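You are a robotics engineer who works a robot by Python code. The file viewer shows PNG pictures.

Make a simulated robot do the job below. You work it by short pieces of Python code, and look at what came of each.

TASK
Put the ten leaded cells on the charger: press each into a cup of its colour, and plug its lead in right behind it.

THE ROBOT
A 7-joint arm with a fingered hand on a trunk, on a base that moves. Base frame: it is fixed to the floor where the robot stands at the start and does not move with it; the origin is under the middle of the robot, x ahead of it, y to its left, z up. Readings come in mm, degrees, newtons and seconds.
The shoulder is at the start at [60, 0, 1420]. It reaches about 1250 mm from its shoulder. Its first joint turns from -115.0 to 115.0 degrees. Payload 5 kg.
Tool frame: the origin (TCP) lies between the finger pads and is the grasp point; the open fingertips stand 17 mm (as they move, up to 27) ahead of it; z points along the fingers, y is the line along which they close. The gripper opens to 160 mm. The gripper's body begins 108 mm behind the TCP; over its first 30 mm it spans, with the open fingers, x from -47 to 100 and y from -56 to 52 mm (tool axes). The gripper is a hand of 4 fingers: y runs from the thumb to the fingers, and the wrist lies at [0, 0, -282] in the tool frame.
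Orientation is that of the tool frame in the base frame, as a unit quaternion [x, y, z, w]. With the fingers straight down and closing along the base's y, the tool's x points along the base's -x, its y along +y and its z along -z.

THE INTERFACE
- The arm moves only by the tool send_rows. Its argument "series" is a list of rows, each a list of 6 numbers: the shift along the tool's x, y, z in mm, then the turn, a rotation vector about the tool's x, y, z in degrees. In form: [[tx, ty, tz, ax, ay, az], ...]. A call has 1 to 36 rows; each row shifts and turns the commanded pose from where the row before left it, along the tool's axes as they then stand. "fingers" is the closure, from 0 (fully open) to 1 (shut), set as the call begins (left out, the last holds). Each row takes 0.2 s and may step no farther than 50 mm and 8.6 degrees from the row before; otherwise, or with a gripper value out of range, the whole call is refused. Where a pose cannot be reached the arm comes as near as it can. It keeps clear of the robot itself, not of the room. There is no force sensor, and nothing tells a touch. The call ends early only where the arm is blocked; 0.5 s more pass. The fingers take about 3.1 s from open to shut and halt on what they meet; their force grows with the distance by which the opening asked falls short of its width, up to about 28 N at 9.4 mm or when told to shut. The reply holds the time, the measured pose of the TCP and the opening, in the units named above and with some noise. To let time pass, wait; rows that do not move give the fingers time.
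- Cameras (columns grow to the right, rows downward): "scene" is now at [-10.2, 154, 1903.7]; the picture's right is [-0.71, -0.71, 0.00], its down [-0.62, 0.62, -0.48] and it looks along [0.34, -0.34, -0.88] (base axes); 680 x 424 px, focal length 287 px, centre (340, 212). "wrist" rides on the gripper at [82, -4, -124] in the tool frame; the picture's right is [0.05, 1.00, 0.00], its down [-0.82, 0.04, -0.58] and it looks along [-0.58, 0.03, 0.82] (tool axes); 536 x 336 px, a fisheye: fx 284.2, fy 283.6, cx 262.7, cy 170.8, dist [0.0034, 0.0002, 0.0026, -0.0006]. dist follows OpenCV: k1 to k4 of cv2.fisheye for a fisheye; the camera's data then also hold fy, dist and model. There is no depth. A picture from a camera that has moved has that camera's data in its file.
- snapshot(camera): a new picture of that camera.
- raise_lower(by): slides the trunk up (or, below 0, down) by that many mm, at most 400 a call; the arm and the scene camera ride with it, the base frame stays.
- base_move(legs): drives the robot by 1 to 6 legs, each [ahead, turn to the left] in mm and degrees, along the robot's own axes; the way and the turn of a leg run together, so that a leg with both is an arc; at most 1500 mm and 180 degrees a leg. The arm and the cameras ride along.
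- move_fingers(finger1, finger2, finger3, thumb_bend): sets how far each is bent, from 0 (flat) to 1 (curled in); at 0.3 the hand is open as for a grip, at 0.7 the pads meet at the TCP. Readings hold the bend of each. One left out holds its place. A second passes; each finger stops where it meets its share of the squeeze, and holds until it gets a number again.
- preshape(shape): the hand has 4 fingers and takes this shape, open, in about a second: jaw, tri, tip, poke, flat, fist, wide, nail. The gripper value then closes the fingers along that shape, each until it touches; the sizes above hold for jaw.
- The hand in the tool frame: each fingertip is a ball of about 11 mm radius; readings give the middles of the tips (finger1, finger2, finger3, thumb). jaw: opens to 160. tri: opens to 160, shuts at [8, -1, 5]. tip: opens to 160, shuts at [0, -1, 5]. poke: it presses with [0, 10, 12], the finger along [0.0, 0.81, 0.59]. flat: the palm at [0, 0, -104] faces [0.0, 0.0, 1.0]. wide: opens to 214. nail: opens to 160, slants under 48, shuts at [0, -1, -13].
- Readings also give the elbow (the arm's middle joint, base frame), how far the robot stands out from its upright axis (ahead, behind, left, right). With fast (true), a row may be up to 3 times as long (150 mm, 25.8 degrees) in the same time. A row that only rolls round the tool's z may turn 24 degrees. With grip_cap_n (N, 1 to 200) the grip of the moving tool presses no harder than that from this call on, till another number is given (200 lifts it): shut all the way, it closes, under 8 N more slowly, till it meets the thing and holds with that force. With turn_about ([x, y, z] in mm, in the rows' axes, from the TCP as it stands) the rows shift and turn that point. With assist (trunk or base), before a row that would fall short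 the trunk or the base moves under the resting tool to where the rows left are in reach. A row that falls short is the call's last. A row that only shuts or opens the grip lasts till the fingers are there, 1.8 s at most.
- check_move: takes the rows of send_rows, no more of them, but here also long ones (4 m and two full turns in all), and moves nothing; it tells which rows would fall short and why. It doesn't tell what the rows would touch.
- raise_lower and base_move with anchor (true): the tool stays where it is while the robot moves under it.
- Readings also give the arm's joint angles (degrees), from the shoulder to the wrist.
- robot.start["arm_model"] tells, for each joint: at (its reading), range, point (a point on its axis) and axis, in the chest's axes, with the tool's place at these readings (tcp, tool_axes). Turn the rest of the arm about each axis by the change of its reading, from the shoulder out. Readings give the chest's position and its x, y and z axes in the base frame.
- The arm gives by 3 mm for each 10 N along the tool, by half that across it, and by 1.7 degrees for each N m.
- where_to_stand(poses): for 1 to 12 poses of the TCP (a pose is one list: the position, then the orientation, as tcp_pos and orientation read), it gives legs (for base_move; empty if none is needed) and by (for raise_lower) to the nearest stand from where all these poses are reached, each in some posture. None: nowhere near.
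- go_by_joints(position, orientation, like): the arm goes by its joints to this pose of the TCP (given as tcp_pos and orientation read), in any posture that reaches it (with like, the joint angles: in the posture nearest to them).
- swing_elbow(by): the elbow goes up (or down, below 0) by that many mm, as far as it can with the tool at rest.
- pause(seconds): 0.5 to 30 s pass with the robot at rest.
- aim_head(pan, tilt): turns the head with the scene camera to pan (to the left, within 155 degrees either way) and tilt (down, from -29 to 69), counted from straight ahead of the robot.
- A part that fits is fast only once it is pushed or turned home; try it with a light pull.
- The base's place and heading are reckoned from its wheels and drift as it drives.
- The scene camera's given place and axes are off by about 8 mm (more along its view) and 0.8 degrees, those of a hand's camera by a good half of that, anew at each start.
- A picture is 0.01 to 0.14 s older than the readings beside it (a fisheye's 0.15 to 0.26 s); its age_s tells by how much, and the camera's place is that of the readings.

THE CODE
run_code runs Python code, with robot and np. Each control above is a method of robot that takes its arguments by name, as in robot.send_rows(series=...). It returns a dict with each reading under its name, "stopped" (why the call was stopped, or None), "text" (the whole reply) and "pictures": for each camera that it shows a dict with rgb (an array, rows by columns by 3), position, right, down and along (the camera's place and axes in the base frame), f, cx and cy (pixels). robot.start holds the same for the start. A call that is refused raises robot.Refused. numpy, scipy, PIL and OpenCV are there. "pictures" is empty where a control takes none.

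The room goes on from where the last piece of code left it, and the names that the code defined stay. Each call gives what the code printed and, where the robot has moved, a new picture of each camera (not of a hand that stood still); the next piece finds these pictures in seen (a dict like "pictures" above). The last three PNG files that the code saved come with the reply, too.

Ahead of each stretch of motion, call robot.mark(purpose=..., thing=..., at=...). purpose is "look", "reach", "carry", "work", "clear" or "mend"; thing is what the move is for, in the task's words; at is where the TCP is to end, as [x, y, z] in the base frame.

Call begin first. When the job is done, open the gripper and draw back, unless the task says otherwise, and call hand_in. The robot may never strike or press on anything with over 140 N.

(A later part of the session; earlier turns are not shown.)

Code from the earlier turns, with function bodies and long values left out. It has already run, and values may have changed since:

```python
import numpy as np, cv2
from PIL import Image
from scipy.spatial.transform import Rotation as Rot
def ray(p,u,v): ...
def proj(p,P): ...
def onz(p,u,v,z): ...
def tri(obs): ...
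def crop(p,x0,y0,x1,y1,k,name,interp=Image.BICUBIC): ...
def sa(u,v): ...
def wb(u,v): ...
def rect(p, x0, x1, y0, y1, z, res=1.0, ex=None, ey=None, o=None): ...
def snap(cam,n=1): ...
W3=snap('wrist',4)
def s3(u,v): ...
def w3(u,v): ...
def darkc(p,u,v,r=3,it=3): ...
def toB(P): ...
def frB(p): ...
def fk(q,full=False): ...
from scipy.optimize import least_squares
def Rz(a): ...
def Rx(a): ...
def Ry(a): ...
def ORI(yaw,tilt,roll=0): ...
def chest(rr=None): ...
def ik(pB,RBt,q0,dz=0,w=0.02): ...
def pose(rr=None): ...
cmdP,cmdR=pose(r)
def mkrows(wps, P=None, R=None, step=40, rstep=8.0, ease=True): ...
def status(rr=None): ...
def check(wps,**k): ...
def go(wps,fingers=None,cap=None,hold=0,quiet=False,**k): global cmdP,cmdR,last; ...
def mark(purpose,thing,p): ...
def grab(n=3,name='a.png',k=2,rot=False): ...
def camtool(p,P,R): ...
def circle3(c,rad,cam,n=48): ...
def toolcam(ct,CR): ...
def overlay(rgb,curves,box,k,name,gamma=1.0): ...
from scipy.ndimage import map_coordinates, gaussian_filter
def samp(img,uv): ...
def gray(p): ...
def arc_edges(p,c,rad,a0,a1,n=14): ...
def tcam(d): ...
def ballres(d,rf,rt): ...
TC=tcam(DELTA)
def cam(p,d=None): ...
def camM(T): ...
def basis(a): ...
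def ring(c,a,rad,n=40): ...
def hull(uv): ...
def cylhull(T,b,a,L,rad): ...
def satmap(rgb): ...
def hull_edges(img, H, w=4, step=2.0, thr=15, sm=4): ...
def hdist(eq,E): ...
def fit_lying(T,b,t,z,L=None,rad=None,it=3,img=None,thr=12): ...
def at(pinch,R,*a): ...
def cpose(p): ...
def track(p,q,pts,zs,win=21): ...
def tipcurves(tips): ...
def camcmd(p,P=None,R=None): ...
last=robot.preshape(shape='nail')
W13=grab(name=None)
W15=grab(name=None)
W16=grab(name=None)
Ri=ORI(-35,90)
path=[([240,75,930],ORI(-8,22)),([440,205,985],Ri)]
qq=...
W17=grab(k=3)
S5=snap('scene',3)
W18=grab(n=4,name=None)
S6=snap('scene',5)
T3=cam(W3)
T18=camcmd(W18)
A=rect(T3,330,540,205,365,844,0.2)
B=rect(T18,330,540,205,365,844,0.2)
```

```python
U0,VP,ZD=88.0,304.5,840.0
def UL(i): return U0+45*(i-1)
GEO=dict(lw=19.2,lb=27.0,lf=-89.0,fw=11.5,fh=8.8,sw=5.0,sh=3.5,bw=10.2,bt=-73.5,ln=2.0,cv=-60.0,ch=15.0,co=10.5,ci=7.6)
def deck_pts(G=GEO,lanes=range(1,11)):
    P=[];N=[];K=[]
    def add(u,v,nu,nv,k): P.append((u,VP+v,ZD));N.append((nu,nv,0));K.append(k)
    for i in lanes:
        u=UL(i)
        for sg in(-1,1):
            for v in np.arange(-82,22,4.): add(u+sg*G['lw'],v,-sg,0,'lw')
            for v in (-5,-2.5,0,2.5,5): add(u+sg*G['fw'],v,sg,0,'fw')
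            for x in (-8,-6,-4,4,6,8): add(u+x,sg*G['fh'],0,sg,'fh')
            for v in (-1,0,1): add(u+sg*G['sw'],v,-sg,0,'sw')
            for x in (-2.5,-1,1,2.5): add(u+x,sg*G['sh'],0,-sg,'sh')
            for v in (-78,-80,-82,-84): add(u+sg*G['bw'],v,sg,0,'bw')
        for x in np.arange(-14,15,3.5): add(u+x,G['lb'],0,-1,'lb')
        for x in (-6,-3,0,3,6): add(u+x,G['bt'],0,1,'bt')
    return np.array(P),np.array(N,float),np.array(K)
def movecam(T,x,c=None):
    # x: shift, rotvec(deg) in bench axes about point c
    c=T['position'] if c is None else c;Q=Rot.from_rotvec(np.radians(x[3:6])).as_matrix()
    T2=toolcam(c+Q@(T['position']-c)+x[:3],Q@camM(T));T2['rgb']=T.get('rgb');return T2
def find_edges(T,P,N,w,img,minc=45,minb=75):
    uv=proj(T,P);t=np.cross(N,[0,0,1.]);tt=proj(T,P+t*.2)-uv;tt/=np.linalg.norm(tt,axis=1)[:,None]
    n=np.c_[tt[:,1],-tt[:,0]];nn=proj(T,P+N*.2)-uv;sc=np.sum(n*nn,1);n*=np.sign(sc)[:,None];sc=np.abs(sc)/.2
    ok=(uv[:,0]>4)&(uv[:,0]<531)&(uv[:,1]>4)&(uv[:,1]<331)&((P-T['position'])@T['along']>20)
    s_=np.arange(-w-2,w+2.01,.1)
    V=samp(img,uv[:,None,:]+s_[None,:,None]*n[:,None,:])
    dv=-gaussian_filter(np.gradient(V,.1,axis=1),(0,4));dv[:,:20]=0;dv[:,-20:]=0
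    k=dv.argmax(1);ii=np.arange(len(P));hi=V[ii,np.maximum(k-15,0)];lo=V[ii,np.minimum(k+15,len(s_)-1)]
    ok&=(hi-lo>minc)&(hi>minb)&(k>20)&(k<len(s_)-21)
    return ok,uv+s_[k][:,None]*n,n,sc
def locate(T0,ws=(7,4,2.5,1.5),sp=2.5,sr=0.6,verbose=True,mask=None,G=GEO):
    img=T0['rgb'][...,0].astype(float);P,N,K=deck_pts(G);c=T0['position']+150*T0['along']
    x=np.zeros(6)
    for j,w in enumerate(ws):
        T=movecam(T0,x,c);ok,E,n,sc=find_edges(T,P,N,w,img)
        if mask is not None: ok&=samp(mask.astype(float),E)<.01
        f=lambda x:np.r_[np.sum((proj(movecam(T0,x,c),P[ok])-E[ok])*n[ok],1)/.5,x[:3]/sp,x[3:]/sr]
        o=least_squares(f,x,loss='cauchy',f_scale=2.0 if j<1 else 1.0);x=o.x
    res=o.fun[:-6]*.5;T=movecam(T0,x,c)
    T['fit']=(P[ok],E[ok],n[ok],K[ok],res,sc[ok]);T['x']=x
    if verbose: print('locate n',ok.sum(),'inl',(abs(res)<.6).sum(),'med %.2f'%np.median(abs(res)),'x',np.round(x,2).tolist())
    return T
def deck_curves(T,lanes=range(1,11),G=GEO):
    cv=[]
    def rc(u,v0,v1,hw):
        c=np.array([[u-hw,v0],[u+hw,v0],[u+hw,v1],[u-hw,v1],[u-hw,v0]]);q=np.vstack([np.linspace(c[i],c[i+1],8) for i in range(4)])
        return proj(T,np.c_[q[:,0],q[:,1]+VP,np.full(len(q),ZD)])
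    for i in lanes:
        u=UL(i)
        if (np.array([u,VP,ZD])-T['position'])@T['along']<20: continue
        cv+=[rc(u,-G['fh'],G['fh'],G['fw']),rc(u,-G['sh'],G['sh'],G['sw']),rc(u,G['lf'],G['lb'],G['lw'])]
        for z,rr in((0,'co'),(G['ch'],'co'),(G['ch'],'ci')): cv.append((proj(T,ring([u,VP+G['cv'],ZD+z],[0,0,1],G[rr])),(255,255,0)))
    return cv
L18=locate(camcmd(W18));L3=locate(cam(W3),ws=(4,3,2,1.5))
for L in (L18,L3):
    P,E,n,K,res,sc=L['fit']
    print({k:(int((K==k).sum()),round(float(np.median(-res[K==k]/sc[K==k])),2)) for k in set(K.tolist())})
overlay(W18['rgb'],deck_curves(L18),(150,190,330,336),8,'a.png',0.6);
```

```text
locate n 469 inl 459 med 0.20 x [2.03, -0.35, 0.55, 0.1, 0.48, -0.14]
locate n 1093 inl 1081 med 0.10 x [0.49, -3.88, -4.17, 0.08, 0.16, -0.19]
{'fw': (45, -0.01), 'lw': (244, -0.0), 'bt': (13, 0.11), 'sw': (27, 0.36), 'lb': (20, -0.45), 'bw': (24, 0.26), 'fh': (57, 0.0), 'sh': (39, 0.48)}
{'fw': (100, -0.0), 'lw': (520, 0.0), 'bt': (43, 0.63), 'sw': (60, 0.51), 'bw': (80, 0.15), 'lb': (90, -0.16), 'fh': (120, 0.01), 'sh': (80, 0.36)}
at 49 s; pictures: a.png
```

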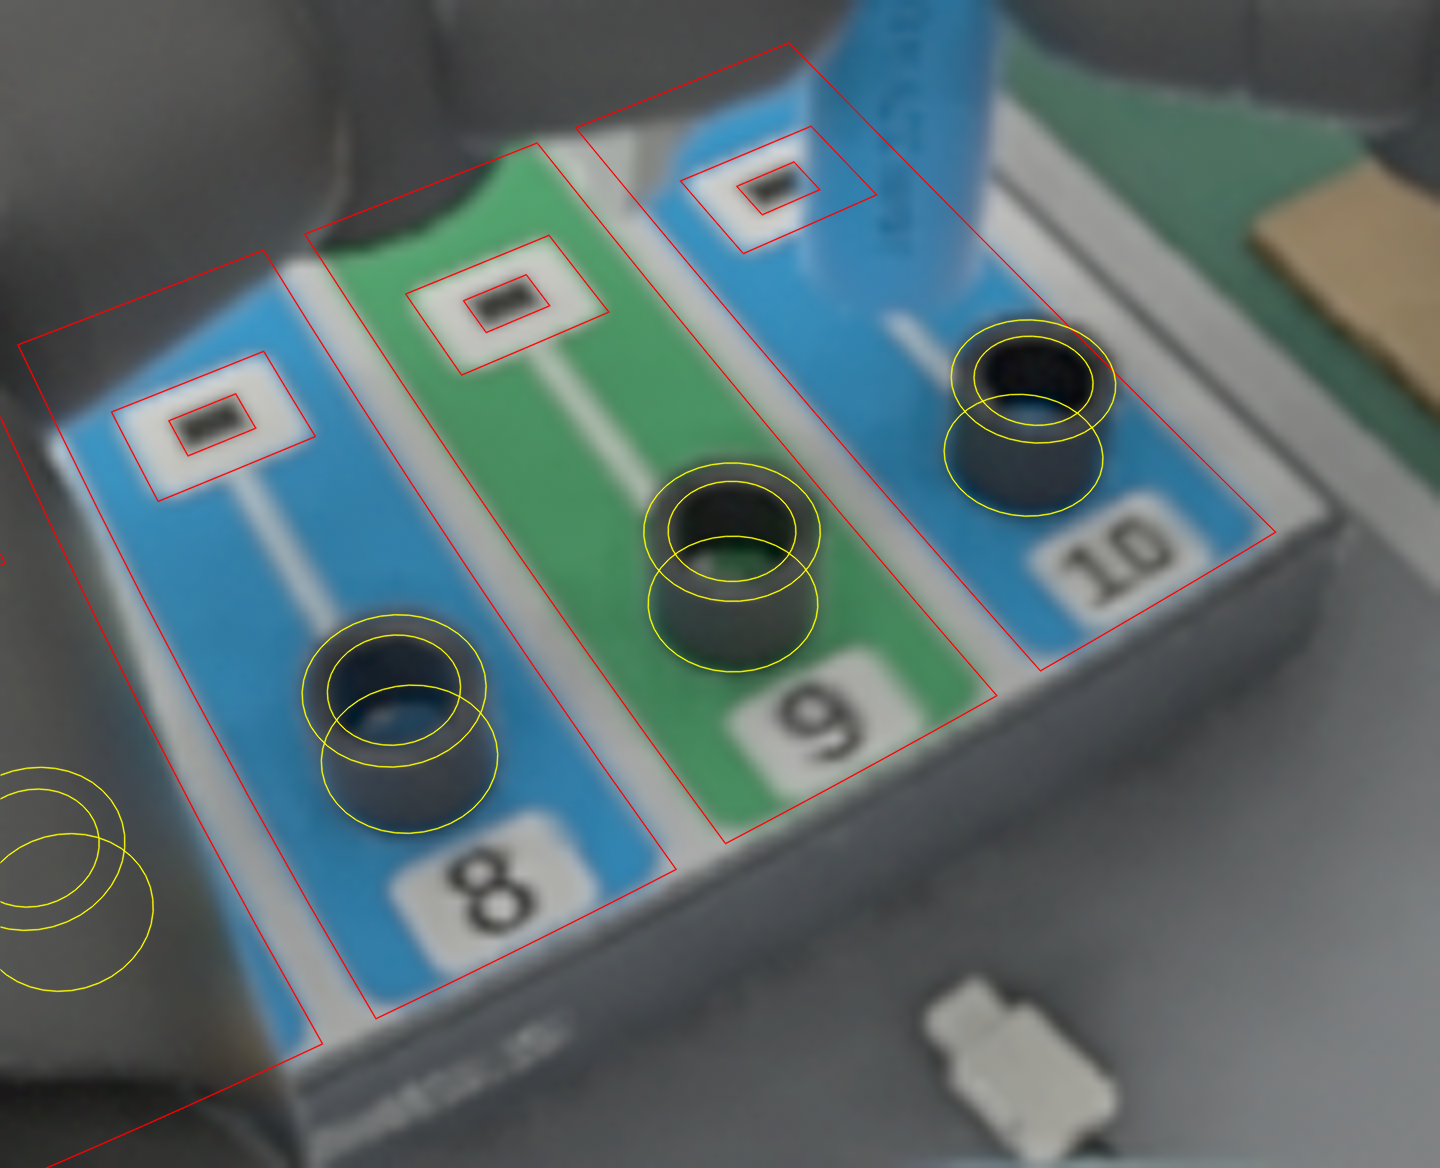

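```python
GEO.update(sw=4.6,sh=3.1,co=10.3,ci=7.4,bt=-73.2)
def red_center(rgb,uv,r=9):
    x0,y0=int(uv[0])-r,int(uv[1])-r;f=rgb[y0:y0+2*r+1,x0:x0+2*r+1].astype(float)
    w=np.clip(f[...,0]-np.maximum(f[...,1],f[...,2])-10,0,None)*(f[...,0]>1.5*f[...,1])
    yy,xx=np.mgrid[y0:y0+2*r+1,x0:x0+2*r+1];return np.array([(w*xx).sum(),(w*yy).sum()])/w.sum()
def handcam(p): T=dict(TC);T['rgb']=p['rgb'];return T
CL,CRAD=49.0,7.0
def cellpar(x):
    a=np.array([1,np.tan(np.radians(x[3])),np.tan(np.radians(x[4]))]);a/=np.linalg.norm(a)
    return x[:3]-a*CL,a,CL,CRAD     # x[:3]: top centre
def colimg(rgb):
    f=rgb.astype(float);return np.clip(np.maximum(f[...,2],f[...,1])-f[...,0],0,None)
def fit_hand(p,x0,zs=0.7,asig=1.5,img=None,thr=12,show=None):
    T=handcam(p);img=colimg(p['rgb']) if img is None else img;x=np.array(x0,float)
    tips=[np.array(p['tips'][1]),np.array(p['tips'][3])]
    for i in range(3):
        E=hull_edges(img,cylhull(T,*cellpar(x))[0],w=4 if i==0 else 2.2,step=1.0,thr=thr)
        keep=np.ones(len(E),bool)
        for t,rr in zip(tips,(11,12.5)):
            keep&=np.array([np.linalg.norm(np.cross(t-T['position'],ray(T,*e)[1]))>rr+1 for e in E])
        E=E[keep]
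        f=lambda x:np.r_[hdist(cylhull(T,*cellpar(x))[1],E)/.7,(x[2]-x0[2])/zs*2,(x[4]-x0[4])/asig*2,(x[3]-x0[3])/5]
        o=least_squares(f,x,loss='cauchy');x=o.x
    print('hand fit top',np.round(x[:3],2).tolist(),'ang',np.round(x[3:],2).tolist(),'bottom',np.round(cellpar(x)[0],2).tolist(),'n',len(E),'med %.2f'%(np.median(abs(o.fun[:-3]))*.7))
    return x,E
ims=[]
for p in (W13,W15,W16,W18):
    x,E=fit_hand(p,[11,-1.5,-6.7,0,0],zs=3,asig=3)
    x,E=fit_hand(p,[11,-1.5,-6.7,0,0],zs=.3,asig=.5)
    rc=red_center(p['rgb'],proj(TC,x[:3]));print(rc,proj(TC,x[:3]))
    ims.append(overlay(p['rgb'],[cylhull(TC,*cellpar(x))[0],proj(TC,x[:3]),(proj(TC,ring(x[:3],cellpar(x)[1],5)),(255,255,0))],(245,140,290,240),9,None,0.7))
Image.fromarray(np.hstack(ims)).save('a.png')
```

```text
hand fit top [11.2, -0.5, -6.83] ang [0.64, 0.41] bottom [-37.8, -1.05, -7.18] n 150 med 0.10
hand fit top [10.79, -0.5, -6.71] ang [0.62, 0.05] bottom [-38.21, -1.03, -6.76] n 150 med 0.10
[269.2 153.6] [269.7 154.3]
hand fit top [10.14, -2.37, -5.62] ang [-0.1, 0.18] bottom [-38.86, -2.29, -5.77] n 106 med 0.20
hand fit top [11.08, -2.43, -6.67] ang [-0.11, -0.04] bottom [-37.92, -2.33, -6.63] n 106 med 0.29
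[266.1 153.7] [265.9 153.6]
hand fit top [9.15, -2.61, -4.53] ang [-0.43, 0.08] bottom [-39.85, -2.24, -4.6] n 96 med 0.20
hand fit top [11.18, -2.65, -6.63] ang [-0.35, -0.19] bottom [-37.82, -2.35, -6.47] n 97 med 0.30
[265.8 153.7] [265.5 153.4]
hand fit top [11.73, -2.77, -6.25] ang [0.1, 0.22] bottom [-37.27, -2.86, -6.45] n 68 med 0.20
hand fit top [11.97, -2.77, -6.69] ang [0.13, -0.0] bottom [-37.03, -2.88, -6.69] n 68 med 0.19
[265.4 153.3] [265.4 152.1]
at 49 s; pictures: a.png
```

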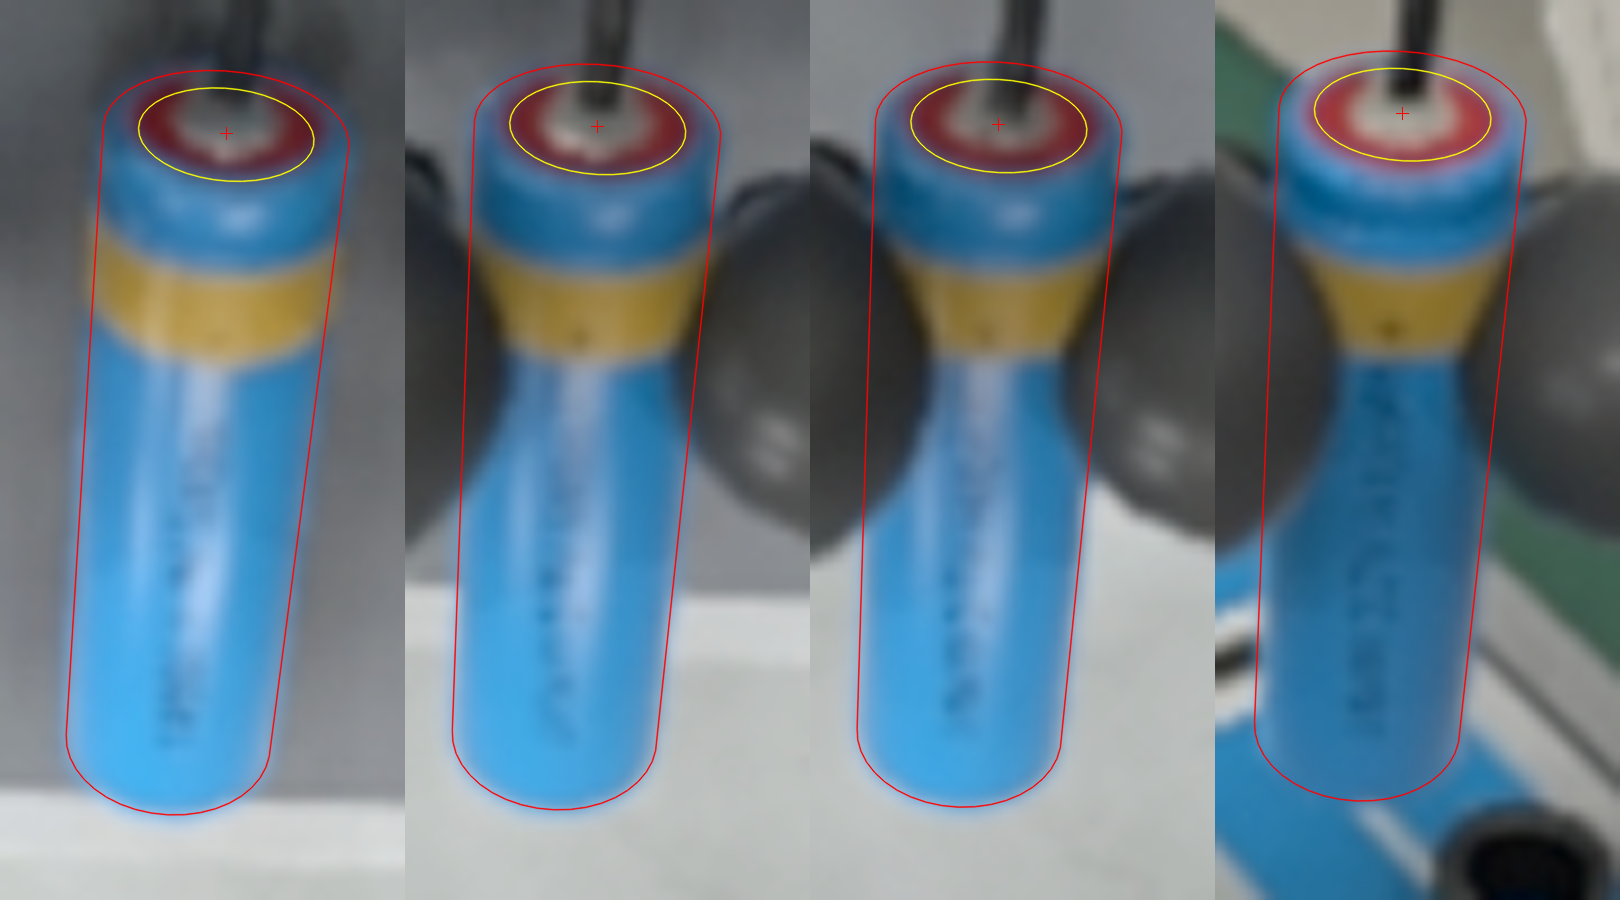

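```python
def toolpose(L):
    R=camM(L)@camM(TC).T;return L['position']-R@TC['position'],R
def cupP(i,h=0): return np.array([UL(i),VP+GEO['cv'],ZD+h])
def aim(L,ptool,target,Rdes=None):
    # command that brings the tool point ptool to target (charger frame), given the located picture L
    P,R=toolpose(L);Rdes=cmdR if Rdes is None else Rdes
    off=(P+R@ptool)-(cmdP+cmdR@ptool)
    return np.array(target,float)-off-Rdes@ptool,Rdes
HB=np.array([-37.8,-2.6,-6.3])
w1=aim(L18,HB,cupP(10,50));w2=aim(L18,HB,cupP(10,21));print(w1[0],w2[0])
mark('carry','blue cell',w2[0])
go([w1+(18,),w2+(8,)],hold=1)
W19=grab(n=4,name=None)
L19=locate(camcmd(W19));P,R=toolpose(L19);print('bottom rel cup',P+R@HB-cupP(10),'axis',np.round(R[:,0],3).tolist())
xh=np.array([11.1,-2.7,-6.4,0,0])
overlay(W19['rgb'],deck_curves(L19,[9,10])+[(cylhull(TC,*cellpar(xh))[0],(0,255,0))],(160,90,340,290),6,'a.png',0.6);
crop(W19,160,90,340,290,6,'b.png',Image.LANCZOS)
S7=snap('scene',4);crop(S7,310,170,400,240,14,'c.png',Image.LANCZOS)
```

```text
[497.  248.5 927.3] [497.  248.5 898.3]
t 52.7 stop None tcp [497.2 249.2 897.1] err [ 0.2  0.7 -1.2] rerr [-0.1  0.1 -0.1] w 5.9 q [-70.7, 97.6, -20.9, 103.0, 100.2, -64.8, 105.7]
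pic 16
locate n 204 inl 198 med 0.20 x [0.11, -0.27, 2.24, -0.26, 0.52, -0.12]
bottom rel cup [-2.  -0.2 22.7] axis [0.009, 0.005, 1.0]
at 53 s; pictures: scene, wrist, a.png, b.png, c.png
```

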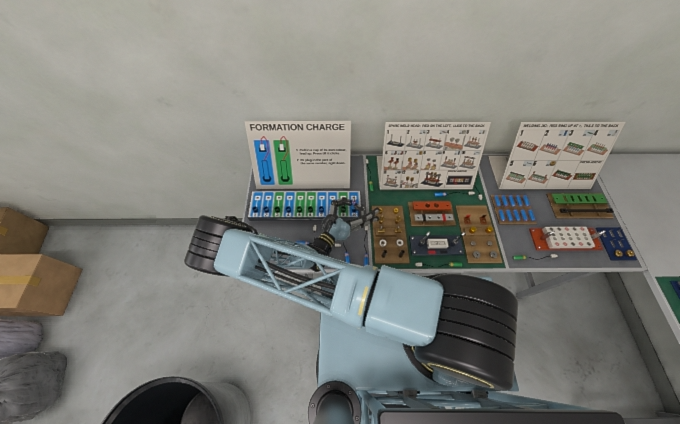

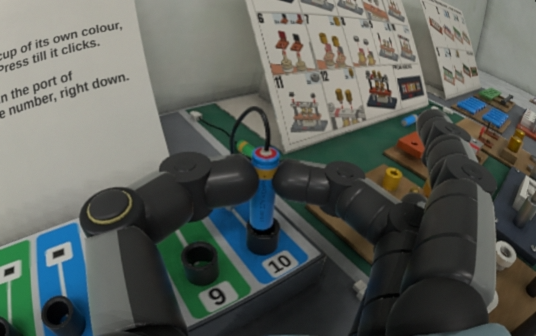

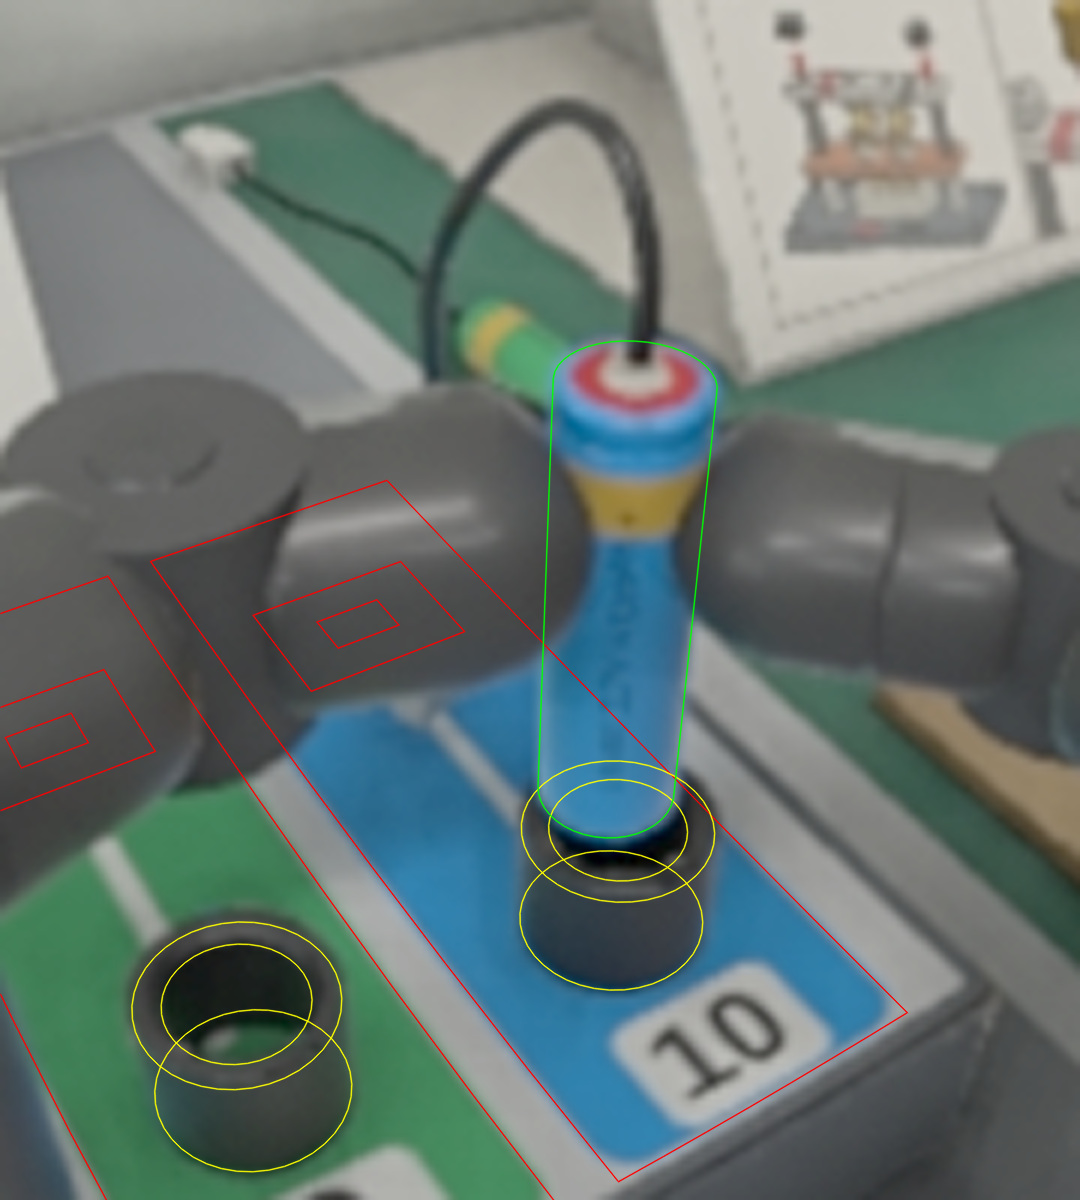

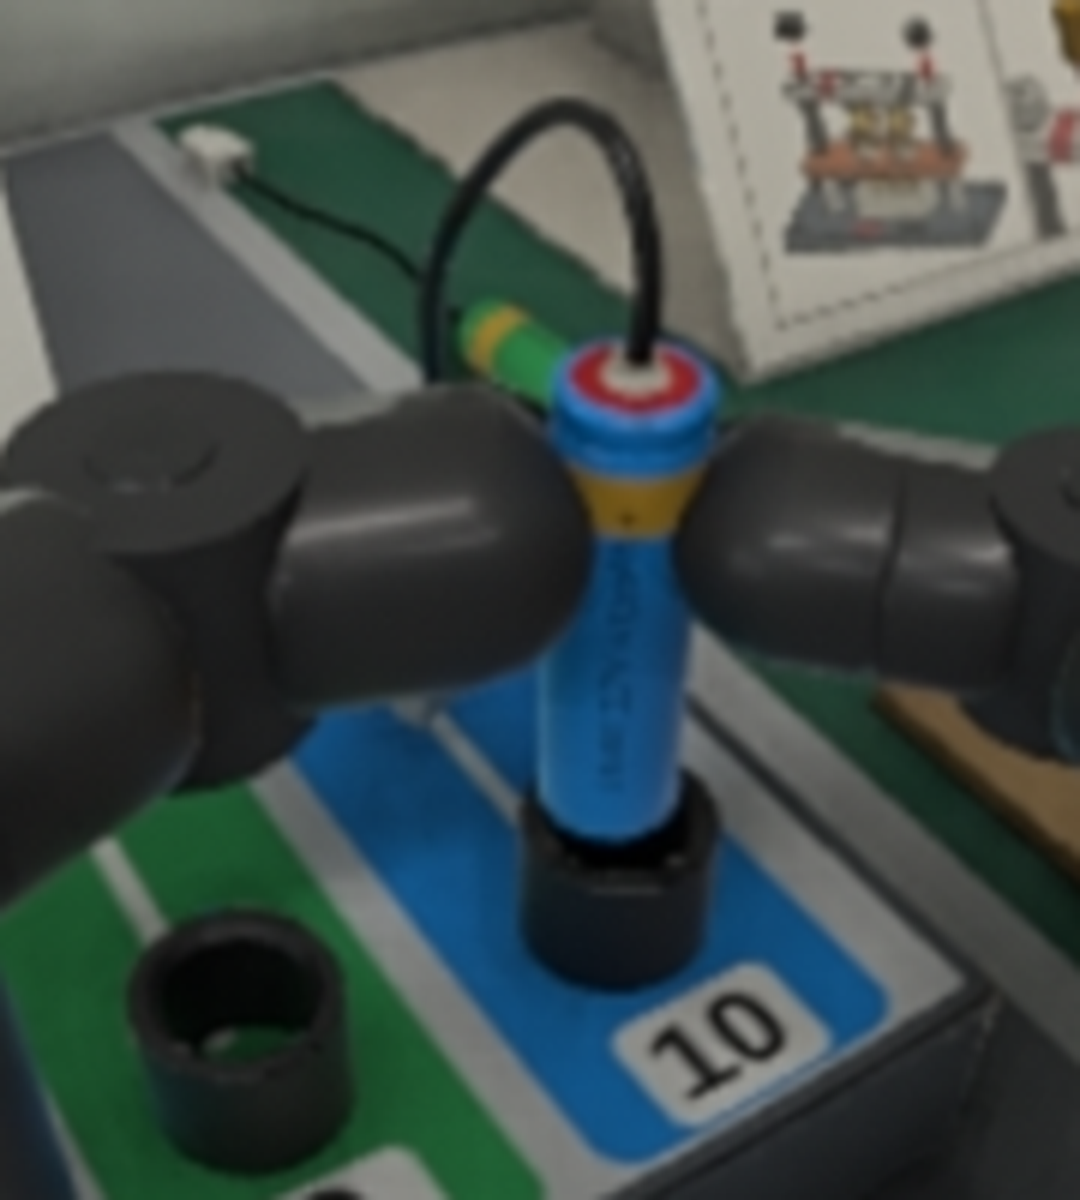

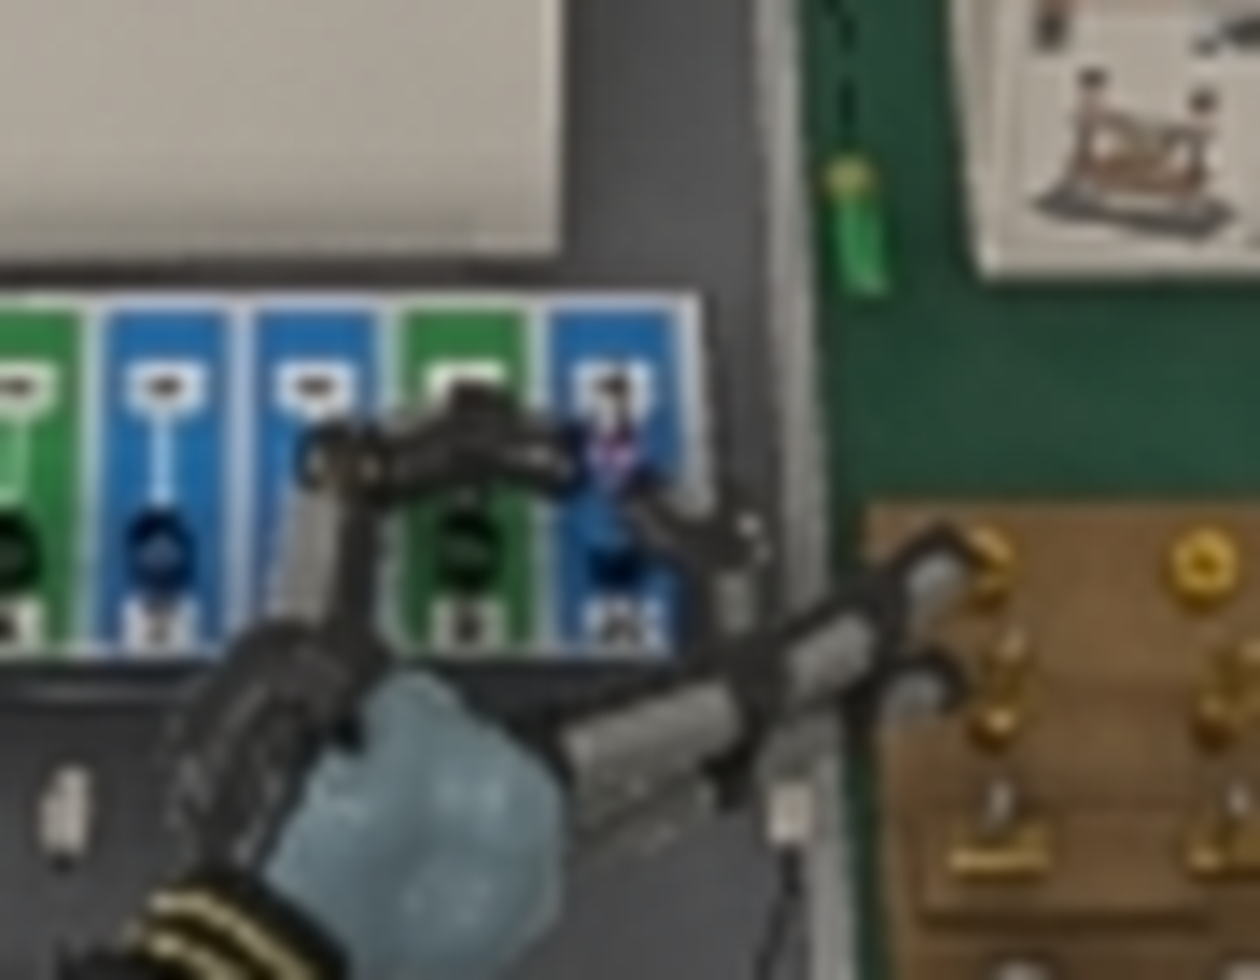

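```python
FILLED=set()
def cup_pts(T,G=GEO,lanes=range(1,11)):
    P=[];N2=[];K=[]
    for i in lanes:
        c=cupP(i)+[0,G['cv']-GEO['cv'],0];d=c-T['position']
        if d@T['along']<20: continue
        a0=np.arctan2(d[1],d[0]);cen=proj(T,c+[0,0,G['ch']/2])
        for z,rng,k in ((G['ch'],np.radians(np.arange(-80,81,16)),'top'),(0,np.pi+np.radians(np.arange(-80,81,16)),'bot')):
            for a in a0+rng:
                e=np.array([np.cos(a),np.sin(a),0]);P.append(c+G['co']*e+[0,0,z]);N2.append(-e);K.append(k)
    return np.array(P),np.array(N2),np.array(K)
def locate(T0,ws=(7,4,2.5,1.5),sp=2.5,sr=0.5,verbose=True,G=GEO,cups=True):
    f_=T0['rgb'].astype(float);img=f_[...,0];img2=np.maximum(f_[...,1],f_[...,2]);P,N,K=deck_pts(G);c=T0['position']+150*T0['along']
    x=np.zeros(6)
    for j,w in enumerate(ws):
        T=movecam(T0,x,c);ok,E,n,sc=find_edges(T,P,N,w,img)
        PP_,EE_,nn,KK,ss=P[ok],E[ok],n[ok],K[ok],sc[ok]
        if cups and j>0:
            P2,N2,K2=cup_pts(T,G);ok,E,n,sc=find_edges(T,P2,N2,w,img2,minc=22,minb=50)
            ok&=samp(img2,E+2*n)<62
            PP_,EE_,nn,KK,ss=np.vstack([PP_,P2[ok]]),np.vstack([EE_,E[ok]]),np.vstack([nn,n[ok]]),np.r_[KK,K2[ok]],np.r_[ss,sc[ok]]
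        f=lambda x:np.r_[np.sum((proj(movecam(T0,x,c),PP_)-EE_)*nn,1)/.5,x[:3]/sp,x[3:]/sr]
        o=least_squares(f,x,loss='cauchy',f_scale=2.0 if j<1 else 1.0);x=o.x
    res=o.fun[:-6]*.5;T=movecam(T0,x,c)
    T['fit']=(PP_,EE_,nn,KK,res,ss);T['x']=x
    if verbose: print('locate n',len(res),'inl',(abs(res)<.6).sum(),'med %.2f'%np.median(abs(res)),'x',np.round(x,2).tolist())
    return T
def kinds(L):
    P,E,n,K,res,sc=L['fit'];print({k:(int((K==k).sum()),round(float(np.median(-res[K==k]/sc[K==k])),2)) for k in sorted(set(K.tolist()))})
for T in (camcmd(W19),L18,L3):
    L=locate(T);kinds(L)
L19=locate(camcmd(W19));P,R=toolpose(L19);print('bottom rel cup',P+R@HB-cupP(10),'axis',np.round(R[:,0],3).tolist())
overlay(W19['rgb'],deck_curves(L19,[9,10])+[(cylhull(TC,*cellpar(xh))[0],(0,255,0))],(170,190,330,320),9,'a.png',0.6);
```

```text
locate n 237 inl 221 med 0.22 x [0.04, -0.03, 2.33, -0.34, 0.49, -0.11]
{'bot': (25, -0.31), 'bt': (10, 0.21), 'bw': (16, 0.17), 'fh': (20, -0.09), 'fw': (15, -0.18), 'lb': (15, -0.22), 'lw': (101, -0.08), 'sh': (16, -0.06), 'sw': (12, -0.05), 'top': (7, -0.67)}
locate n 540 inl 503 med 0.19 x [0.13, 0.08, -0.14, 0.02, 0.02, 0.05]
{'bot': (32, -0.41), 'bt': (13, -0.11), 'bw': (24, 0.19), 'fh': (57, 0.0), 'fw': (45, -0.01), 'lb': (20, -0.37), 'lw': (244, -0.0), 'sh': (39, -0.0), 'sw': (27, -0.11), 'top': (39, -0.88)}
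locate n 1300 inl 1264 med 0.10 x [-0.05, 0.2, -0.13, -0.02, -0.01, -0.0]
{'bot': (95, -0.16), 'bt': (45, 0.34), 'bw': (80, 0.15), 'fh': (120, 0.0), 'fw': (100, -0.0), 'lb': (90, -0.18), 'lw': (520, 0.0), 'sh': (80, -0.0), 'sw': (60, 0.15), 'top': (110, -0.31)}
locate n 237 inl 221 med 0.22 x [0.04, -0.03, 2.33, -0.34, 0.49, -0.11]
bottom rel cup [-2.   0.  22.8] axis [0.009, 0.006, 1.0]
at 53 s; pictures: a.png
```

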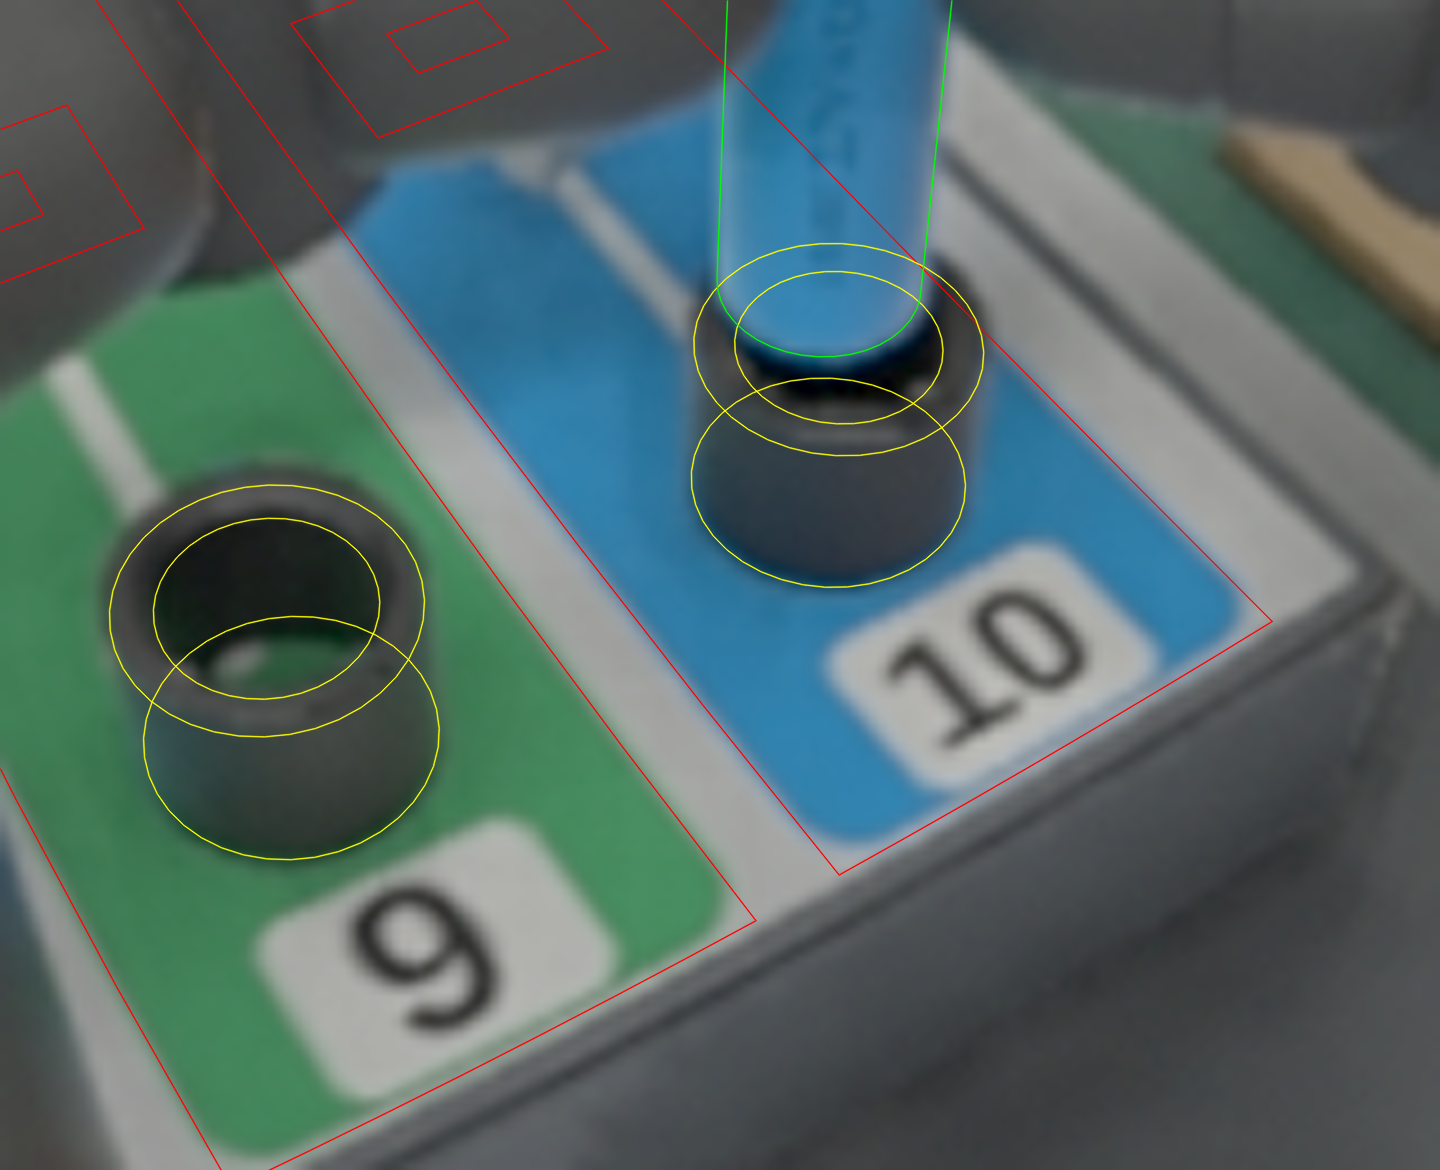

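```python
GEO.update(co=10.7,ch=16.0,ci=7.7,lb=27.3)
L19=locate(camcmd(W19));kinds(L19)
HB=np.array([-38.2,-2.3,-6.3])
w1=aim(L19,HB,cupP(10,19));w2=aim(L19,HB,cupP(10,8));print(w1[0]-cmdP)
mark('work','blue cell',w2[0]-[0,0,10])
go([w1+(3,),w2+(4,)],hold=1)
def look_cup(i,name='a.png',HBv=None):
    p=grab(n=3,name=None);L=locate(camcmd(p));P,R=toolpose(L)
    print('bottom rel cup',P+R@HB-cupP(i),'axis',np.round(R[:,0],3).tolist(),'tips',p['tips'][1],p['tips'][3])
    overlay(p['rgb'],deck_curves(L,[j for j in (i-1,i) if j>0])+[(cylhull(TC,*cellpar(xh))[0],(0,255,0))],(160,90,340,290),6,name,0.6)
    return p,L
W20,L20=look_cup(10)
```

```text
locate n 256 inl 244 med 0.20 x [0.12, -0.39, 2.02, 0.03, 0.49, -0.06]
{'bot': (25, -0.06), 'bt': (10, 0.01), 'bw': (16, 0.14), 'fh': (20, -0.01), 'fw': (15, -0.17), 'lb': (15, -0.13), 'lw': (101, -0.07), 'sh': (16, -0.06), 'sw': (12, -0.05), 'top': (26, -0.24)}
[ 1.7  0.2 -3.1]
t 54.4 stop None tcp [498.3 248.4 886.8] err [-0.5 -0.3  2.6] rerr [ 0.   0.2 -0.1] w 5.9 q [-63.7, 96.6, -15.3, 101.6, 94.5, -72.6, 106.6]
pic 17
locate n 256 inl 231 med 0.20 x [0.23, -0.69, 6.25, 0.02, 0.48, -0.13]
bottom rel cup [ 0.1 -0.3 12.2] axis [0.008, -0.0, 1.0] tips [0.3, 12.7, -11.5] [-0.1, -17.8, -13.6]
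at 54 s; pictures: scene, wrist, a.png
```

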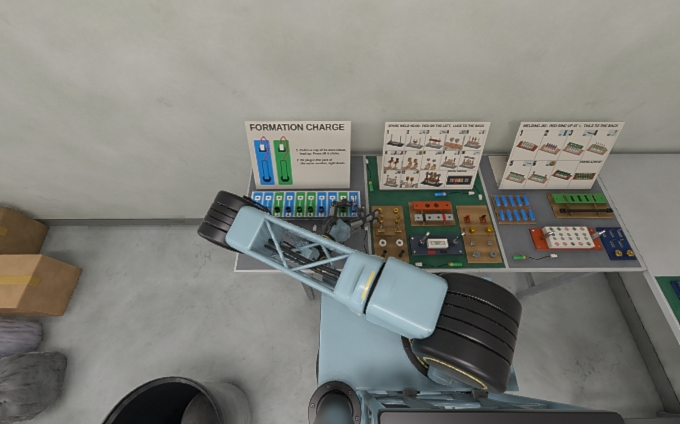

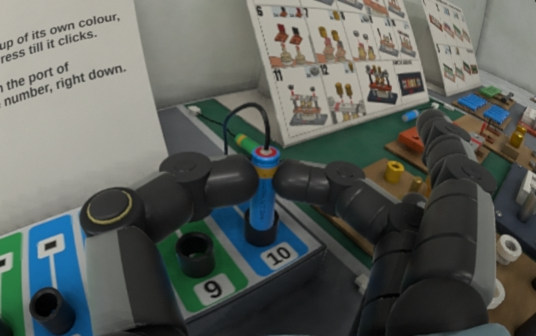

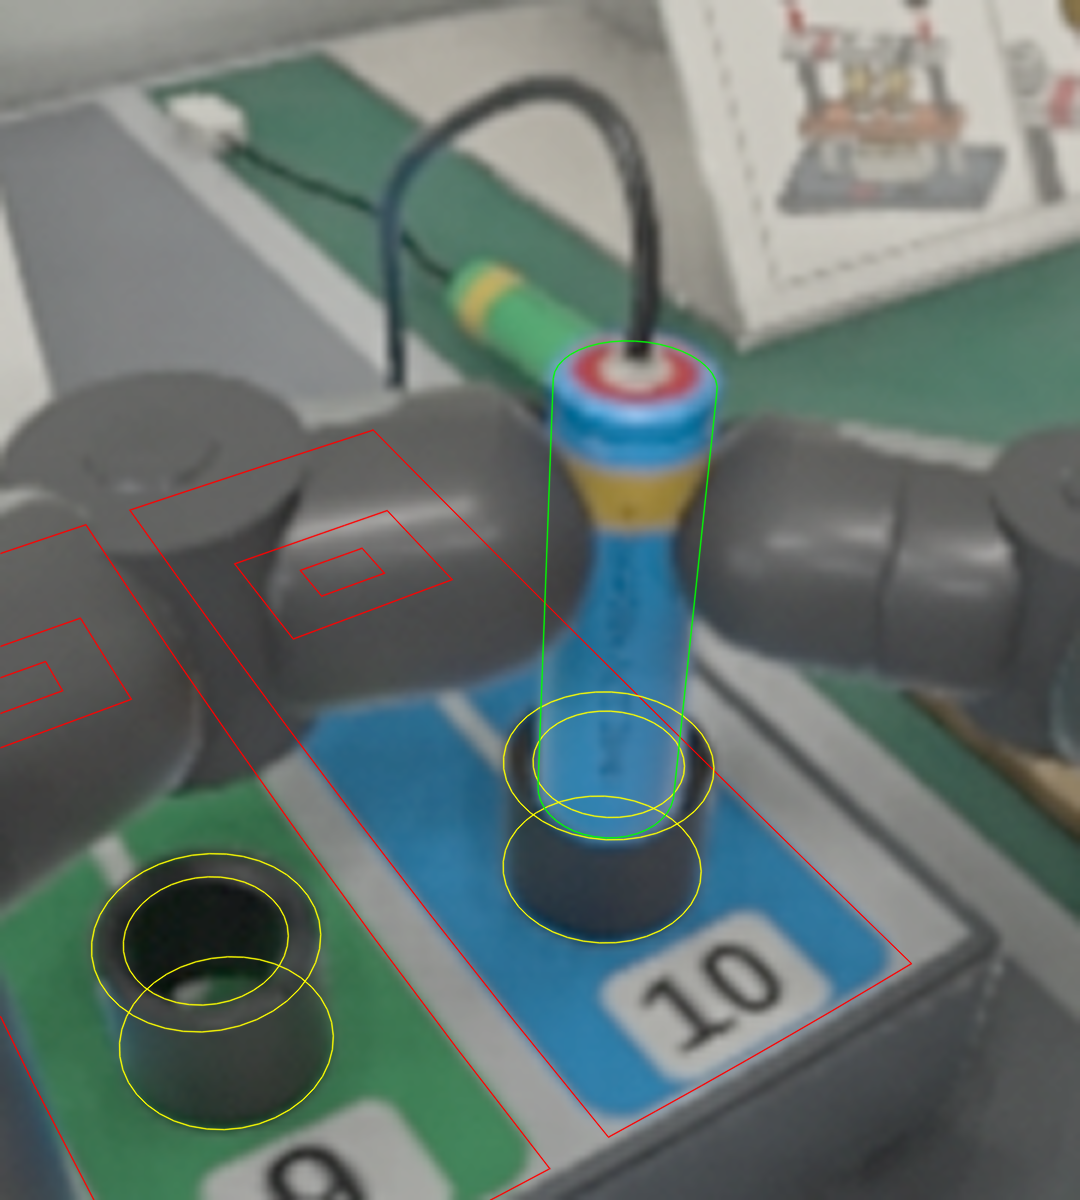

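```python
img=colimg(W20['rgb']);E=hull_edges(img,cylhull(TC,*cellpar(xh))[0],w=3,step=1.0,thr=10);E=E[E[:,1]>222]
X=np.array([onz(L20,*e,ZD+16.3) for e in E])-cupP(10)
P,R=toolpose(L20)
XY=np.c_[X@R[:,1],X@R[:,2]];print(np.round(XY,1).T)
for rad in(6.8,7.0):
    o=least_squares(lambda c:np.linalg.norm(XY-c,axis=1)-rad,[0,-3],loss='cauchy',f_scale=.3);print(rad,o.x)
crop(W20,230,190,295,255,16,'a.png')
for p in (W18,W19,W20): print(p['tcp'][0],cpose(p)[0])
print([toolpose(L)[0] for L in (locate(L18),L19,L20)])
```

```text
[[  6.7   6.6   6.2   5.8   5.4   4.9   4.4   3.8   3.3   2.7   2.1   1.4   0.9   0.2  -0.3  -1.   -1.6  -2.2  -2.8  -3.3  -3.9  -4.3  -4.8  -5.3  -5.6  -6.1
   -6.3  -6.7  -6.9]
 [ -5.4  -6.3  -7.1  -7.9  -8.7  -9.1  -9.7 -10.1 -10.5 -10.9 -11.  -11.1 -11.2 -11.5 -11.5 -11.3 -11.2 -11.1 -11.  -10.5 -10.2  -9.8  -9.3  -8.7  -8.   -7.5
   -6.8  -6.2  -5.4]]
6.8 [-0.  -4.6]
7.0 [-0.  -4.3]
[439.9 204.7 984.9] [439.6 205.6 982. ]
[497.2 249.2 897.1] [498.2 248.3 895.3]
[498.3 248.4 886.8] [498.4 248.1 886.7]
locate n 544 inl 529 med 0.10 x [0.09, 0.39, 0.02, -0.09, 0.03, 0.0]
[array([442.1, 205. , 985.5]), array([497.2, 248.1, 900.2]), array([498.9, 248. , 890.4])]
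at 54 s; pictures: a.png
```

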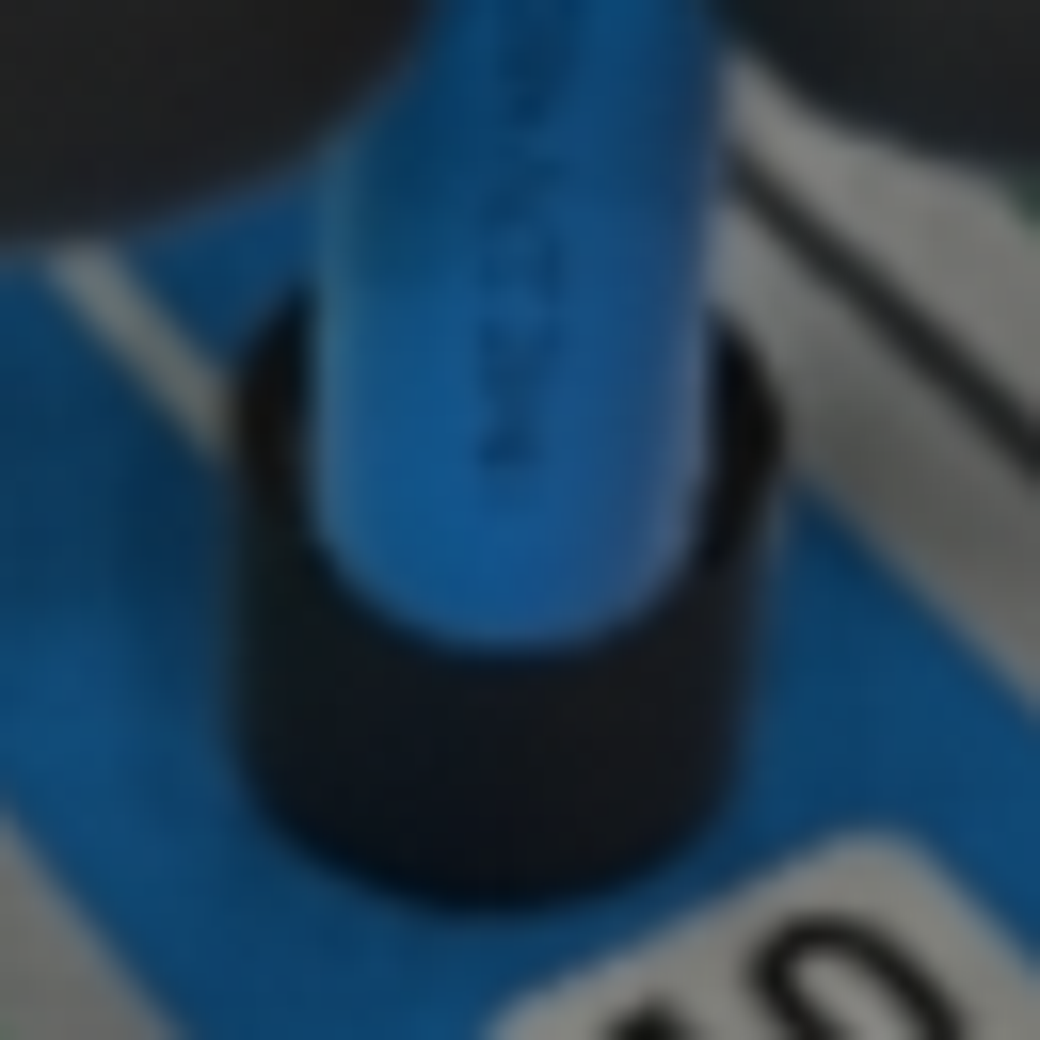

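```python
k_=46/45
for k in GEO: GEO[k]*=k_
PITCH=46.0
def UL(i): return U0+PITCH*(i-1)
U0,VP,ZD=493+1.0-414,304.5+3.7,838.9
for T in (camcmd(W19,np.array([497.,248.5,898.3]),Ri),camcmd(W18,np.array([440,205,985.]),Ri),cam(W3)):
    L=locate(T);kinds(L)
L20=locate(camcmd(W20,cmdP+[0,0,4]))
X=np.array([onz(L20,*e,ZD+GEO['ch']+.3) for e in E])-cupP(10)
P,R=toolpose(L20);XY=np.c_[X@R[:,1],X@R[:,2]]
o=least_squares(lambda c:np.linalg.norm(XY-c,axis=1)-7,[0,-3],loss='cauchy',f_scale=.3);print(o.x)
Bc=cupP(10,GEO['ch'])+o.x[0]*R[:,1]+o.x[1]*R[:,2];print('HB',R.T@(Bc-P),'off',P-cmdP)
```

```text
locate n 254 inl 240 med 0.20 x [-0.52, -0.24, 4.16, 0.02, 0.5, -0.05]
{'bot': (25, -0.07), 'bt': (10, -0.0), 'bw': (16, 0.16), 'fh': (20, 0.05), 'fw': (15, -0.18), 'lb': (15, -0.15), 'lw': (99, -0.08), 'sh': (16, -0.06), 'sw': (12, -0.06), 'top': (26, -0.23)}
locate n 545 inl 531 med 0.10 x [0.21, -0.68, 4.73, -0.02, 0.5, -0.14]
{'bot': (34, 0.1), 'bt': (13, -0.0), 'bw': (24, 0.21), 'fh': (57, -0.0), 'fw': (45, -0.0), 'lb': (20, -0.15), 'lw': (245, -0.0), 'sh': (39, 0.0), 'sw': (27, -0.11), 'top': (41, -0.0)}
locate n 1298 inl 1265 med 0.10 x [-4.06, -1.71, 4.15, -0.05, 0.16, -0.19]
{'bot': (95, 0.31), 'bt': (43, 0.5), 'bw': (80, 0.15), 'fh': (120, 0.0), 'fw': (100, -0.0), 'lb': (90, 0.01), 'lw': (520, 0.0), 'sh': (80, -0.0), 'sw': (60, 0.15), 'top': (110, 0.19)}
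locate n 255 inl 232 med 0.20 x [-0.46, -0.57, 4.32, 0.03, 0.45, -0.14]
[-0.  -4.6]
HB [-37.2  -2.5  -7.9] off [-0.5 -0.6  8.3]
at 54 s; pictures: none, as the robot has not moved
```

```python
ZD=834.6;VP+=0.4
HB=np.array([-37.2,-2.5,-7.9]);xh=np.array([11.8,-2.7,-7.9,0,0])
sh=4.6*Ri[:,2]
mark('mend','blue cell',cmdP+sh+[0,0,-4])
p0=cmdP.copy()
go([(p0+[0,0,6.5],Ri,4),(p0+sh+[0,0,6.5],Ri,3),(p0+sh+[0,0,-3],Ri,4)],hold=1)
W21,L21=look_cup(10)
```

```text
t 56.3 stop None tcp [500.8 252.4 881.6] err [-0.5 -0.1  0.4] rerr [-0.1 -0.  -0.1] w 5.1 q [-61.9, 96.4, -14.4, 101.5, 92.9, -74.0, 106.8]
pic 18
locate n 249 inl 226 med 0.20 x [-0.91, -0.45, 1.61, -0.12, 0.56, -0.07]
bottom rel cup [-0.5 -0.4 11. ] axis [0.01, 0.002, 1.0] tips [0.3, 12.7, -11.5] [-0.1, -17.8, -13.6]
at 56 s; pictures: scene, wrist, a.png
```

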